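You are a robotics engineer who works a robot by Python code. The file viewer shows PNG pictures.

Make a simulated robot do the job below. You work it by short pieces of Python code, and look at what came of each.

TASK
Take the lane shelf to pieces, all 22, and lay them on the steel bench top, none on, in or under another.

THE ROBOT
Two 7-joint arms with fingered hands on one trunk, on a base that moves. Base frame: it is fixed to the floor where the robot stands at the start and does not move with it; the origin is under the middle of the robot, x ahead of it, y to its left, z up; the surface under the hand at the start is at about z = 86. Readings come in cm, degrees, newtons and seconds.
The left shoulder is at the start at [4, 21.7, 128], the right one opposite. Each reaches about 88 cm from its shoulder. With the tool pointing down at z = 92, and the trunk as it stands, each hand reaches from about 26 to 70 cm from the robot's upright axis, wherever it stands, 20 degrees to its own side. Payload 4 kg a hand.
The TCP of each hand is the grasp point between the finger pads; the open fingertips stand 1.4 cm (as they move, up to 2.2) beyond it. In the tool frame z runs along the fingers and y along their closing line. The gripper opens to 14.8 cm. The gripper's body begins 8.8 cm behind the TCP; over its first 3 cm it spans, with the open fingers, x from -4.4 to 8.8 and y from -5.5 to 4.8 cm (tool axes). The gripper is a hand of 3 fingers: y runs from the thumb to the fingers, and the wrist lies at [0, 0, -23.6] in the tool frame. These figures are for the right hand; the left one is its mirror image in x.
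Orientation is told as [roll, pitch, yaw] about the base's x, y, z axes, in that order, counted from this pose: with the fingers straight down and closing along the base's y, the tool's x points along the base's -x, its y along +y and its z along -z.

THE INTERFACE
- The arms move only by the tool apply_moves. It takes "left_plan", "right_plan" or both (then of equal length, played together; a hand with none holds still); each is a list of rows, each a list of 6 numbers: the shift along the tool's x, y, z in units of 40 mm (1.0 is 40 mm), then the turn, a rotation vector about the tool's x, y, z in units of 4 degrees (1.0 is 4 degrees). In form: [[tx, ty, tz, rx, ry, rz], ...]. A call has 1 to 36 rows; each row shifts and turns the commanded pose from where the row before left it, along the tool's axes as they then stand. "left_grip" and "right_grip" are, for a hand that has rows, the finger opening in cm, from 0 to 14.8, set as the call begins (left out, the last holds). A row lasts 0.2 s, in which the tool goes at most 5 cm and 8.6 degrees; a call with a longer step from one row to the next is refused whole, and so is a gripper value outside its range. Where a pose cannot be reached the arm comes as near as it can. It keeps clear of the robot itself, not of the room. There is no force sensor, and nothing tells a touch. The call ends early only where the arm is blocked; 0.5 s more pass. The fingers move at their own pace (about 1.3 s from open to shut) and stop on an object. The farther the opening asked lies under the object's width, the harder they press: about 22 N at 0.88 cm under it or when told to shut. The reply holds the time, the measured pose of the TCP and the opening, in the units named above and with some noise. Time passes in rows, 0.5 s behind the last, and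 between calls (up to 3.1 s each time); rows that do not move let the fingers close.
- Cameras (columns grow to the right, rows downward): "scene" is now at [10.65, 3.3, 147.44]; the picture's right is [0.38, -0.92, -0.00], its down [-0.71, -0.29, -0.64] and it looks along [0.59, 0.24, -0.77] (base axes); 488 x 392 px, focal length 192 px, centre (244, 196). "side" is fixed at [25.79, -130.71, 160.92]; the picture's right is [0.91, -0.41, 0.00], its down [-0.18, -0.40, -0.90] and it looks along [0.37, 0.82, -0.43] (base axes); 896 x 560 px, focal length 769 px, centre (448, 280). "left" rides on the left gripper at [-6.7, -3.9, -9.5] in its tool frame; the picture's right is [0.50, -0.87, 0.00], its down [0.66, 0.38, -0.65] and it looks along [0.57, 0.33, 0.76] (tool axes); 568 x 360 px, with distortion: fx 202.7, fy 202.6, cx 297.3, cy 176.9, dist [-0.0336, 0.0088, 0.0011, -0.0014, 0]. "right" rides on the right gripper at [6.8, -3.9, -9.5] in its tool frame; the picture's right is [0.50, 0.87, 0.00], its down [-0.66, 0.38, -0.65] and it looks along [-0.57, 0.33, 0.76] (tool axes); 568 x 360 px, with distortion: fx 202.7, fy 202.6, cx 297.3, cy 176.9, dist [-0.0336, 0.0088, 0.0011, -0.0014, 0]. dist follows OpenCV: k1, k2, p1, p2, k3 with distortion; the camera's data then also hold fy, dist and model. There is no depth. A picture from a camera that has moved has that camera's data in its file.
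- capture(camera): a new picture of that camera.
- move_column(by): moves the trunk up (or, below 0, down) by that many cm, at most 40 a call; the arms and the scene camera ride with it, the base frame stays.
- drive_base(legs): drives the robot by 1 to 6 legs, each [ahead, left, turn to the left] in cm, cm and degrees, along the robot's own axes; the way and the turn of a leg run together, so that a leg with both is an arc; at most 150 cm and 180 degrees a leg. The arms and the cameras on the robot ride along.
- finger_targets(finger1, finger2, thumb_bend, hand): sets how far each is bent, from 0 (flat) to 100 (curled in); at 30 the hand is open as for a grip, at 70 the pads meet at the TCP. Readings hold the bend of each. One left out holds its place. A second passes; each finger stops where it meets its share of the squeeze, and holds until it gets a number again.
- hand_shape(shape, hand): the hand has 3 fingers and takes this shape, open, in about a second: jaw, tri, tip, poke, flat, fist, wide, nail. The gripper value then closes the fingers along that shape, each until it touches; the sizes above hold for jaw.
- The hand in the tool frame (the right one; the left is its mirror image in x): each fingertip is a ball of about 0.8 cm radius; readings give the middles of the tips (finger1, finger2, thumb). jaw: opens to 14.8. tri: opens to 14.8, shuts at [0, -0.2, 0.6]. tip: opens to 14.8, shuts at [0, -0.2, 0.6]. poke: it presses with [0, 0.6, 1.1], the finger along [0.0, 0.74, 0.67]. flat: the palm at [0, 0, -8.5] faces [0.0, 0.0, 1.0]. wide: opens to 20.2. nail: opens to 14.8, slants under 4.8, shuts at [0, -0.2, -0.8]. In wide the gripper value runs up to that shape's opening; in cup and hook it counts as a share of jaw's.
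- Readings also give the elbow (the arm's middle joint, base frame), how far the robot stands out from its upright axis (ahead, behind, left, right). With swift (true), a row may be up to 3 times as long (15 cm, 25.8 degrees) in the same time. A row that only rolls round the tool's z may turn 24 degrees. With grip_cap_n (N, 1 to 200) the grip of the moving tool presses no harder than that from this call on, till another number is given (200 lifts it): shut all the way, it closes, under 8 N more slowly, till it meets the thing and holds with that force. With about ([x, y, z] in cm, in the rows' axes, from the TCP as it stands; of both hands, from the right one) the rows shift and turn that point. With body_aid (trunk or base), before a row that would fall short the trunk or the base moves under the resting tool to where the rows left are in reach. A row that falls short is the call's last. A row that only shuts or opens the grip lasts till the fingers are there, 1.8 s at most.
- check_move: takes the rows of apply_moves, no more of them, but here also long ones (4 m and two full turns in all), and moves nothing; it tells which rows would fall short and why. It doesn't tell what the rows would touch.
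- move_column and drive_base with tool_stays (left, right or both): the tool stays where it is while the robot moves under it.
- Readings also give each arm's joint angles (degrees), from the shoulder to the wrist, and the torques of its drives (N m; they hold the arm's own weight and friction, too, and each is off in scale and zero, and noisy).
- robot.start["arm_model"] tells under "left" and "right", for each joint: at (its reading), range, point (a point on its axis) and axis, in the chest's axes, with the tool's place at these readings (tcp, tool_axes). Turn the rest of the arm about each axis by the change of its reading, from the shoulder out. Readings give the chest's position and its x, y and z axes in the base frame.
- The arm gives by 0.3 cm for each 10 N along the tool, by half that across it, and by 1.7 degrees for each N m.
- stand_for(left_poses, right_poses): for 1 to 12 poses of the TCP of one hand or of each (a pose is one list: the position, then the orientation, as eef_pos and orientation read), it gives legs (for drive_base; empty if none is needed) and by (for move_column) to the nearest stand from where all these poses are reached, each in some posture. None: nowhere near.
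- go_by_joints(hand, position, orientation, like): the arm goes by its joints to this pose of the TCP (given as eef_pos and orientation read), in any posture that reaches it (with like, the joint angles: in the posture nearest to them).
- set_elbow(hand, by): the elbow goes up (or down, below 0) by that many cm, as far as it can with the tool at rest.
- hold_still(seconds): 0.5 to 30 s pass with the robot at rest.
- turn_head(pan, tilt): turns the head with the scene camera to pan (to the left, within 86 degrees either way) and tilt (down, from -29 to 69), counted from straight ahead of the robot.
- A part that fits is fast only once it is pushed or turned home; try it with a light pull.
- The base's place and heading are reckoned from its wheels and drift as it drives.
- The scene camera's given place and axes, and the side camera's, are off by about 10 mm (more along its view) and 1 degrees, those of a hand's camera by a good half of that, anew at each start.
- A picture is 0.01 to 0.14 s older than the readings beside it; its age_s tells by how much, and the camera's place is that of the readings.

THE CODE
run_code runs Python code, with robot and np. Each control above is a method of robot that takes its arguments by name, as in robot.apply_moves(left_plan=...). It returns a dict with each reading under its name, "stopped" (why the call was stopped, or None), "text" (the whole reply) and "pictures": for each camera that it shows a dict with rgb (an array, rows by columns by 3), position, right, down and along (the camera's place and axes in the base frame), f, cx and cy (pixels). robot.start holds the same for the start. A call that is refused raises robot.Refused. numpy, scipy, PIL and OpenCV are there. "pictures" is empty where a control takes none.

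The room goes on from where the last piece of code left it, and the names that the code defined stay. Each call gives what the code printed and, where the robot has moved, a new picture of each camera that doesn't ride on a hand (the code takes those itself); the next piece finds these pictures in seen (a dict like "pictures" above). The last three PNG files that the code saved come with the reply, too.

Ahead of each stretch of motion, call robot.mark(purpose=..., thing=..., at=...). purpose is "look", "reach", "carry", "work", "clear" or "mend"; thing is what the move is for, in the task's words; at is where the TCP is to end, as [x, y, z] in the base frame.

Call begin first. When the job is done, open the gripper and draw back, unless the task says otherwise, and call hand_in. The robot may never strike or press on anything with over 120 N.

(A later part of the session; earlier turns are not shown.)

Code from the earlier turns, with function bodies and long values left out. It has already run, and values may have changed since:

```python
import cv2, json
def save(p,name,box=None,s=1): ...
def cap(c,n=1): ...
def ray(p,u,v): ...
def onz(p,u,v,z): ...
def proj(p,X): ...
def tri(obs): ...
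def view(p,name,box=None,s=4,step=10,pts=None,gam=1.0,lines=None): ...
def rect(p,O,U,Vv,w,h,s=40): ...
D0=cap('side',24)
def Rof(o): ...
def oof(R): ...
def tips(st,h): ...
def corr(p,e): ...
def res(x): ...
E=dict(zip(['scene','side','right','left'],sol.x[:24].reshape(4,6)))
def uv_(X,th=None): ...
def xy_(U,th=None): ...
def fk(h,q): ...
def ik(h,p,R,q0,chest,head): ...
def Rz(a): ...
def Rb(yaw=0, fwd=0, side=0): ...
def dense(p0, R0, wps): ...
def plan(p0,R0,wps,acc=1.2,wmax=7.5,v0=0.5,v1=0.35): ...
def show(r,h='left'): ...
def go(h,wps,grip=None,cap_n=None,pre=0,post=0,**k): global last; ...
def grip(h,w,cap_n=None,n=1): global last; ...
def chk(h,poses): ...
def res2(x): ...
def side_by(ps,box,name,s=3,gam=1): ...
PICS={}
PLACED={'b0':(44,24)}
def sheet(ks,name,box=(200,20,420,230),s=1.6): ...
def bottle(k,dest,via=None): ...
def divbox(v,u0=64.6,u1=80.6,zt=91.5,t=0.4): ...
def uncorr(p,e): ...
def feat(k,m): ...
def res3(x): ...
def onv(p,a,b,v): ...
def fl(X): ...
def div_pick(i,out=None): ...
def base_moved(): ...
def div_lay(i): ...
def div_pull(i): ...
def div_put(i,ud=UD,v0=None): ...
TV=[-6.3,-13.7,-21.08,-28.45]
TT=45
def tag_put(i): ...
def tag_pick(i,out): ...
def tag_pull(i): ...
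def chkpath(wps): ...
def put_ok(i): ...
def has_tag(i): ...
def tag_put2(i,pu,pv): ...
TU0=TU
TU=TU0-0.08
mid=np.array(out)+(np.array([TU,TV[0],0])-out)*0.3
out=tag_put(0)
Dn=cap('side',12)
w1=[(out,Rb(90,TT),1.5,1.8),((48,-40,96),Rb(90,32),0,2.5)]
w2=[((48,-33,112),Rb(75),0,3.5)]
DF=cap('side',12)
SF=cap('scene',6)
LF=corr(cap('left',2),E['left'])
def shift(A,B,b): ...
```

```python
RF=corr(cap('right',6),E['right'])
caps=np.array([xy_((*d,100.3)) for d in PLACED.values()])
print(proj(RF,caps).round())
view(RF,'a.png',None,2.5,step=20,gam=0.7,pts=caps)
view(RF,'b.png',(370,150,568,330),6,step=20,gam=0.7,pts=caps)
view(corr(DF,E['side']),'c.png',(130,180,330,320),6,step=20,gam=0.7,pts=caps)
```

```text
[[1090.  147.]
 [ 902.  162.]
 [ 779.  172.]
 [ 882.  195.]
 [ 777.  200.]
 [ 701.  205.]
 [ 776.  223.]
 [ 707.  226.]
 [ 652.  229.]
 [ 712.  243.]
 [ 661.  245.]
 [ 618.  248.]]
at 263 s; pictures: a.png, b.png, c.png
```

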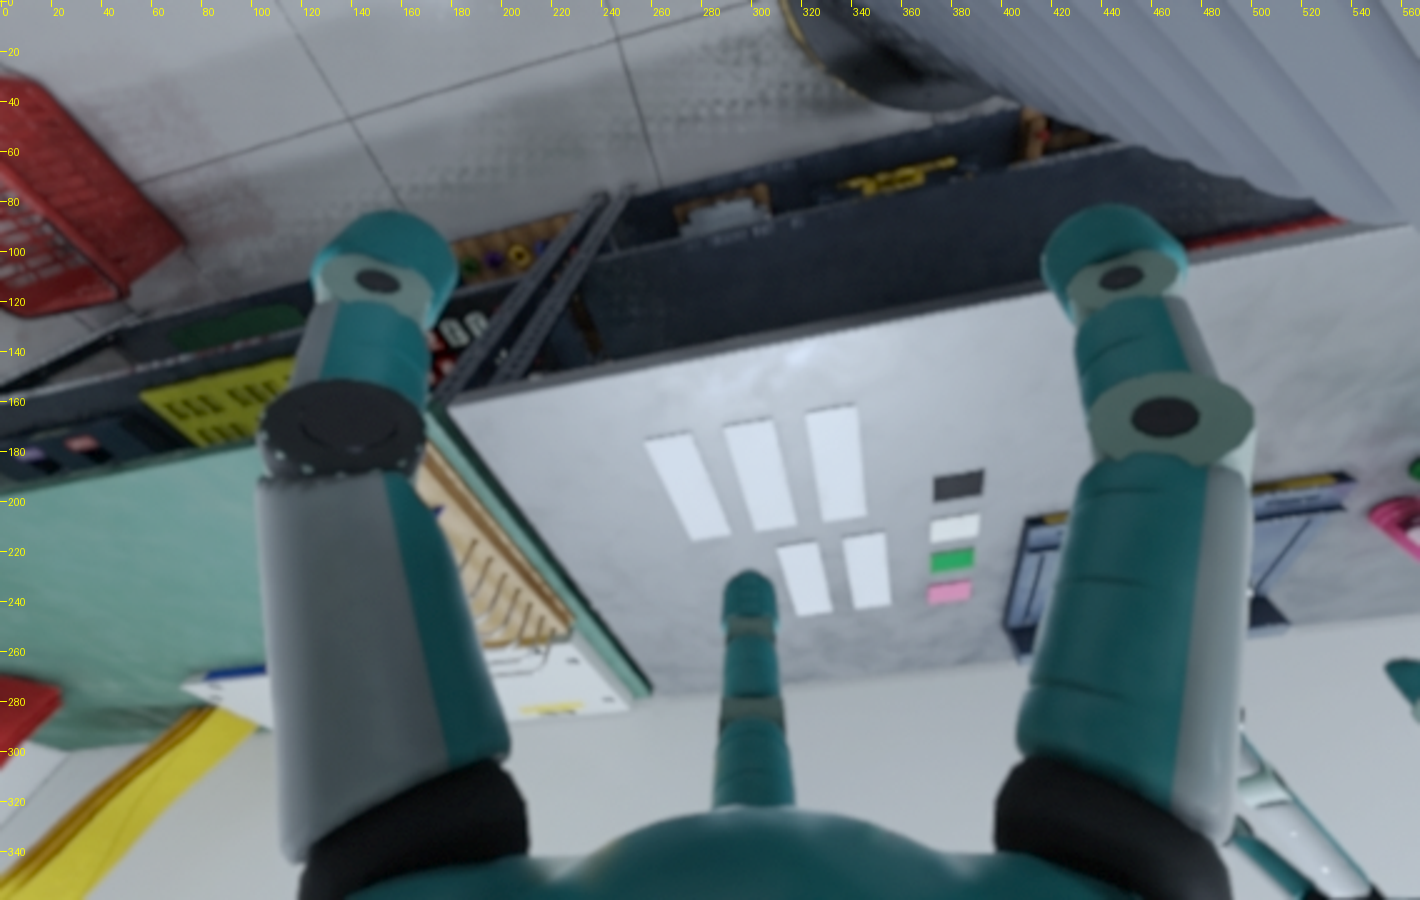

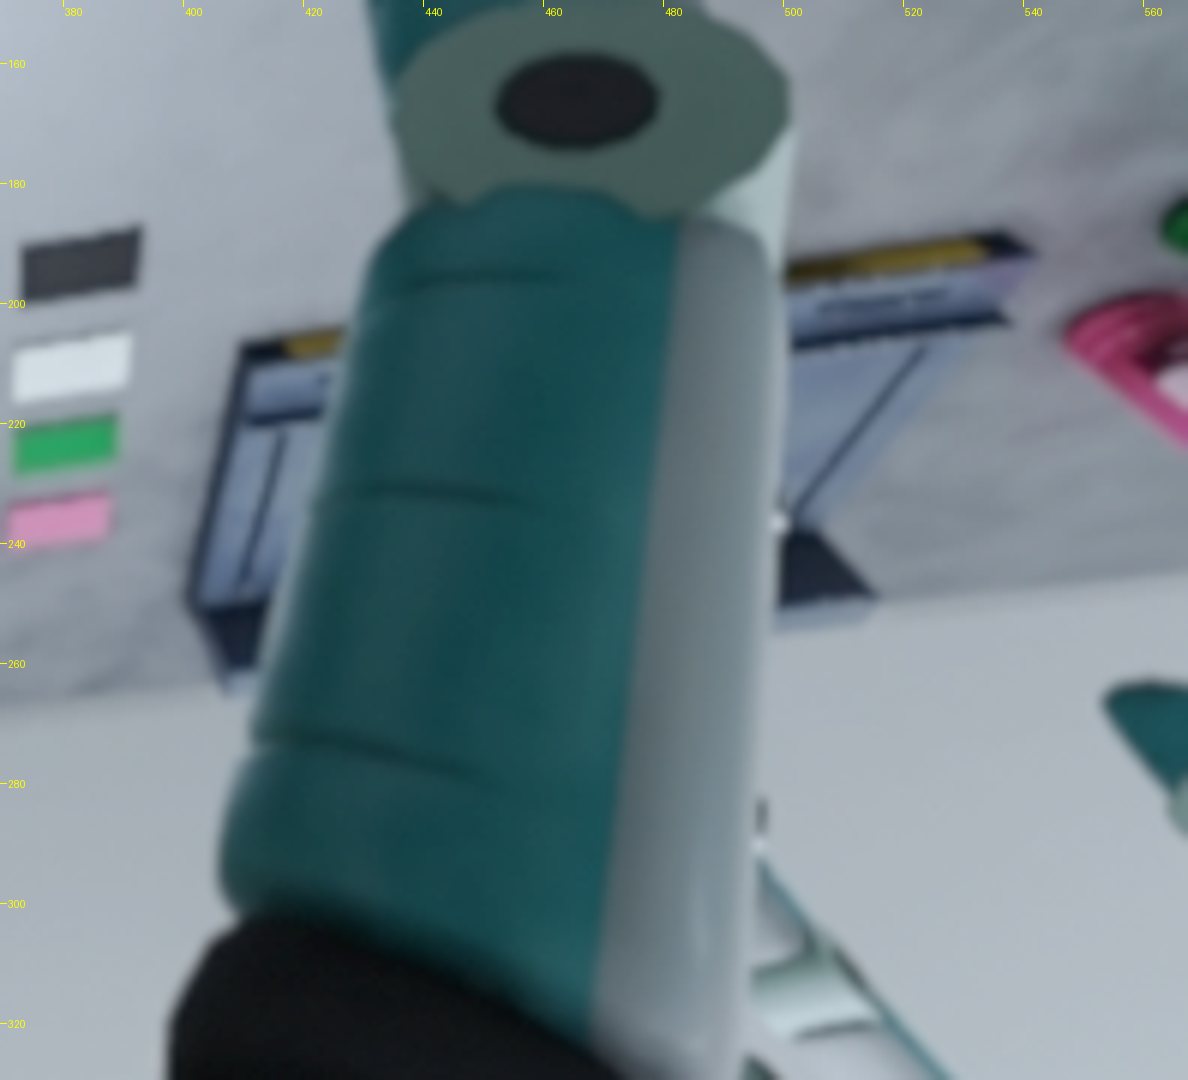

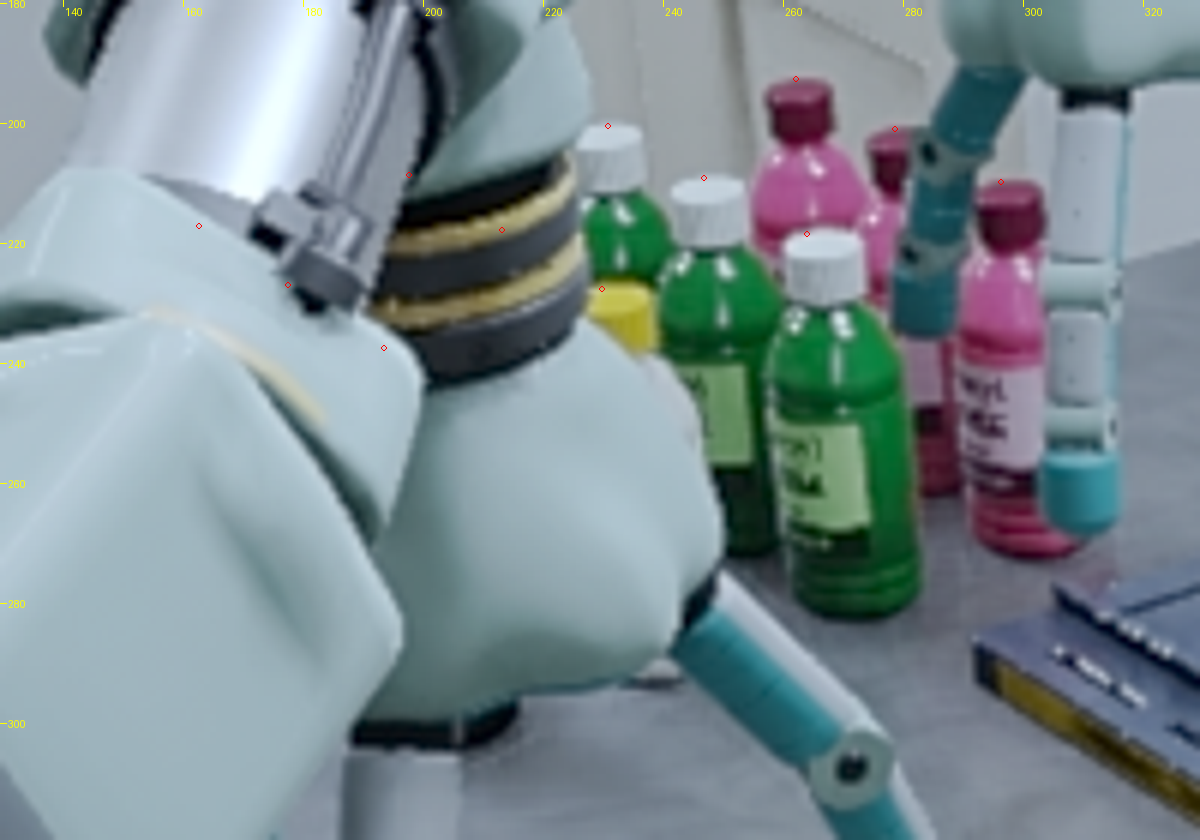

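Request:
hand_in()

```text
Handed in.
```

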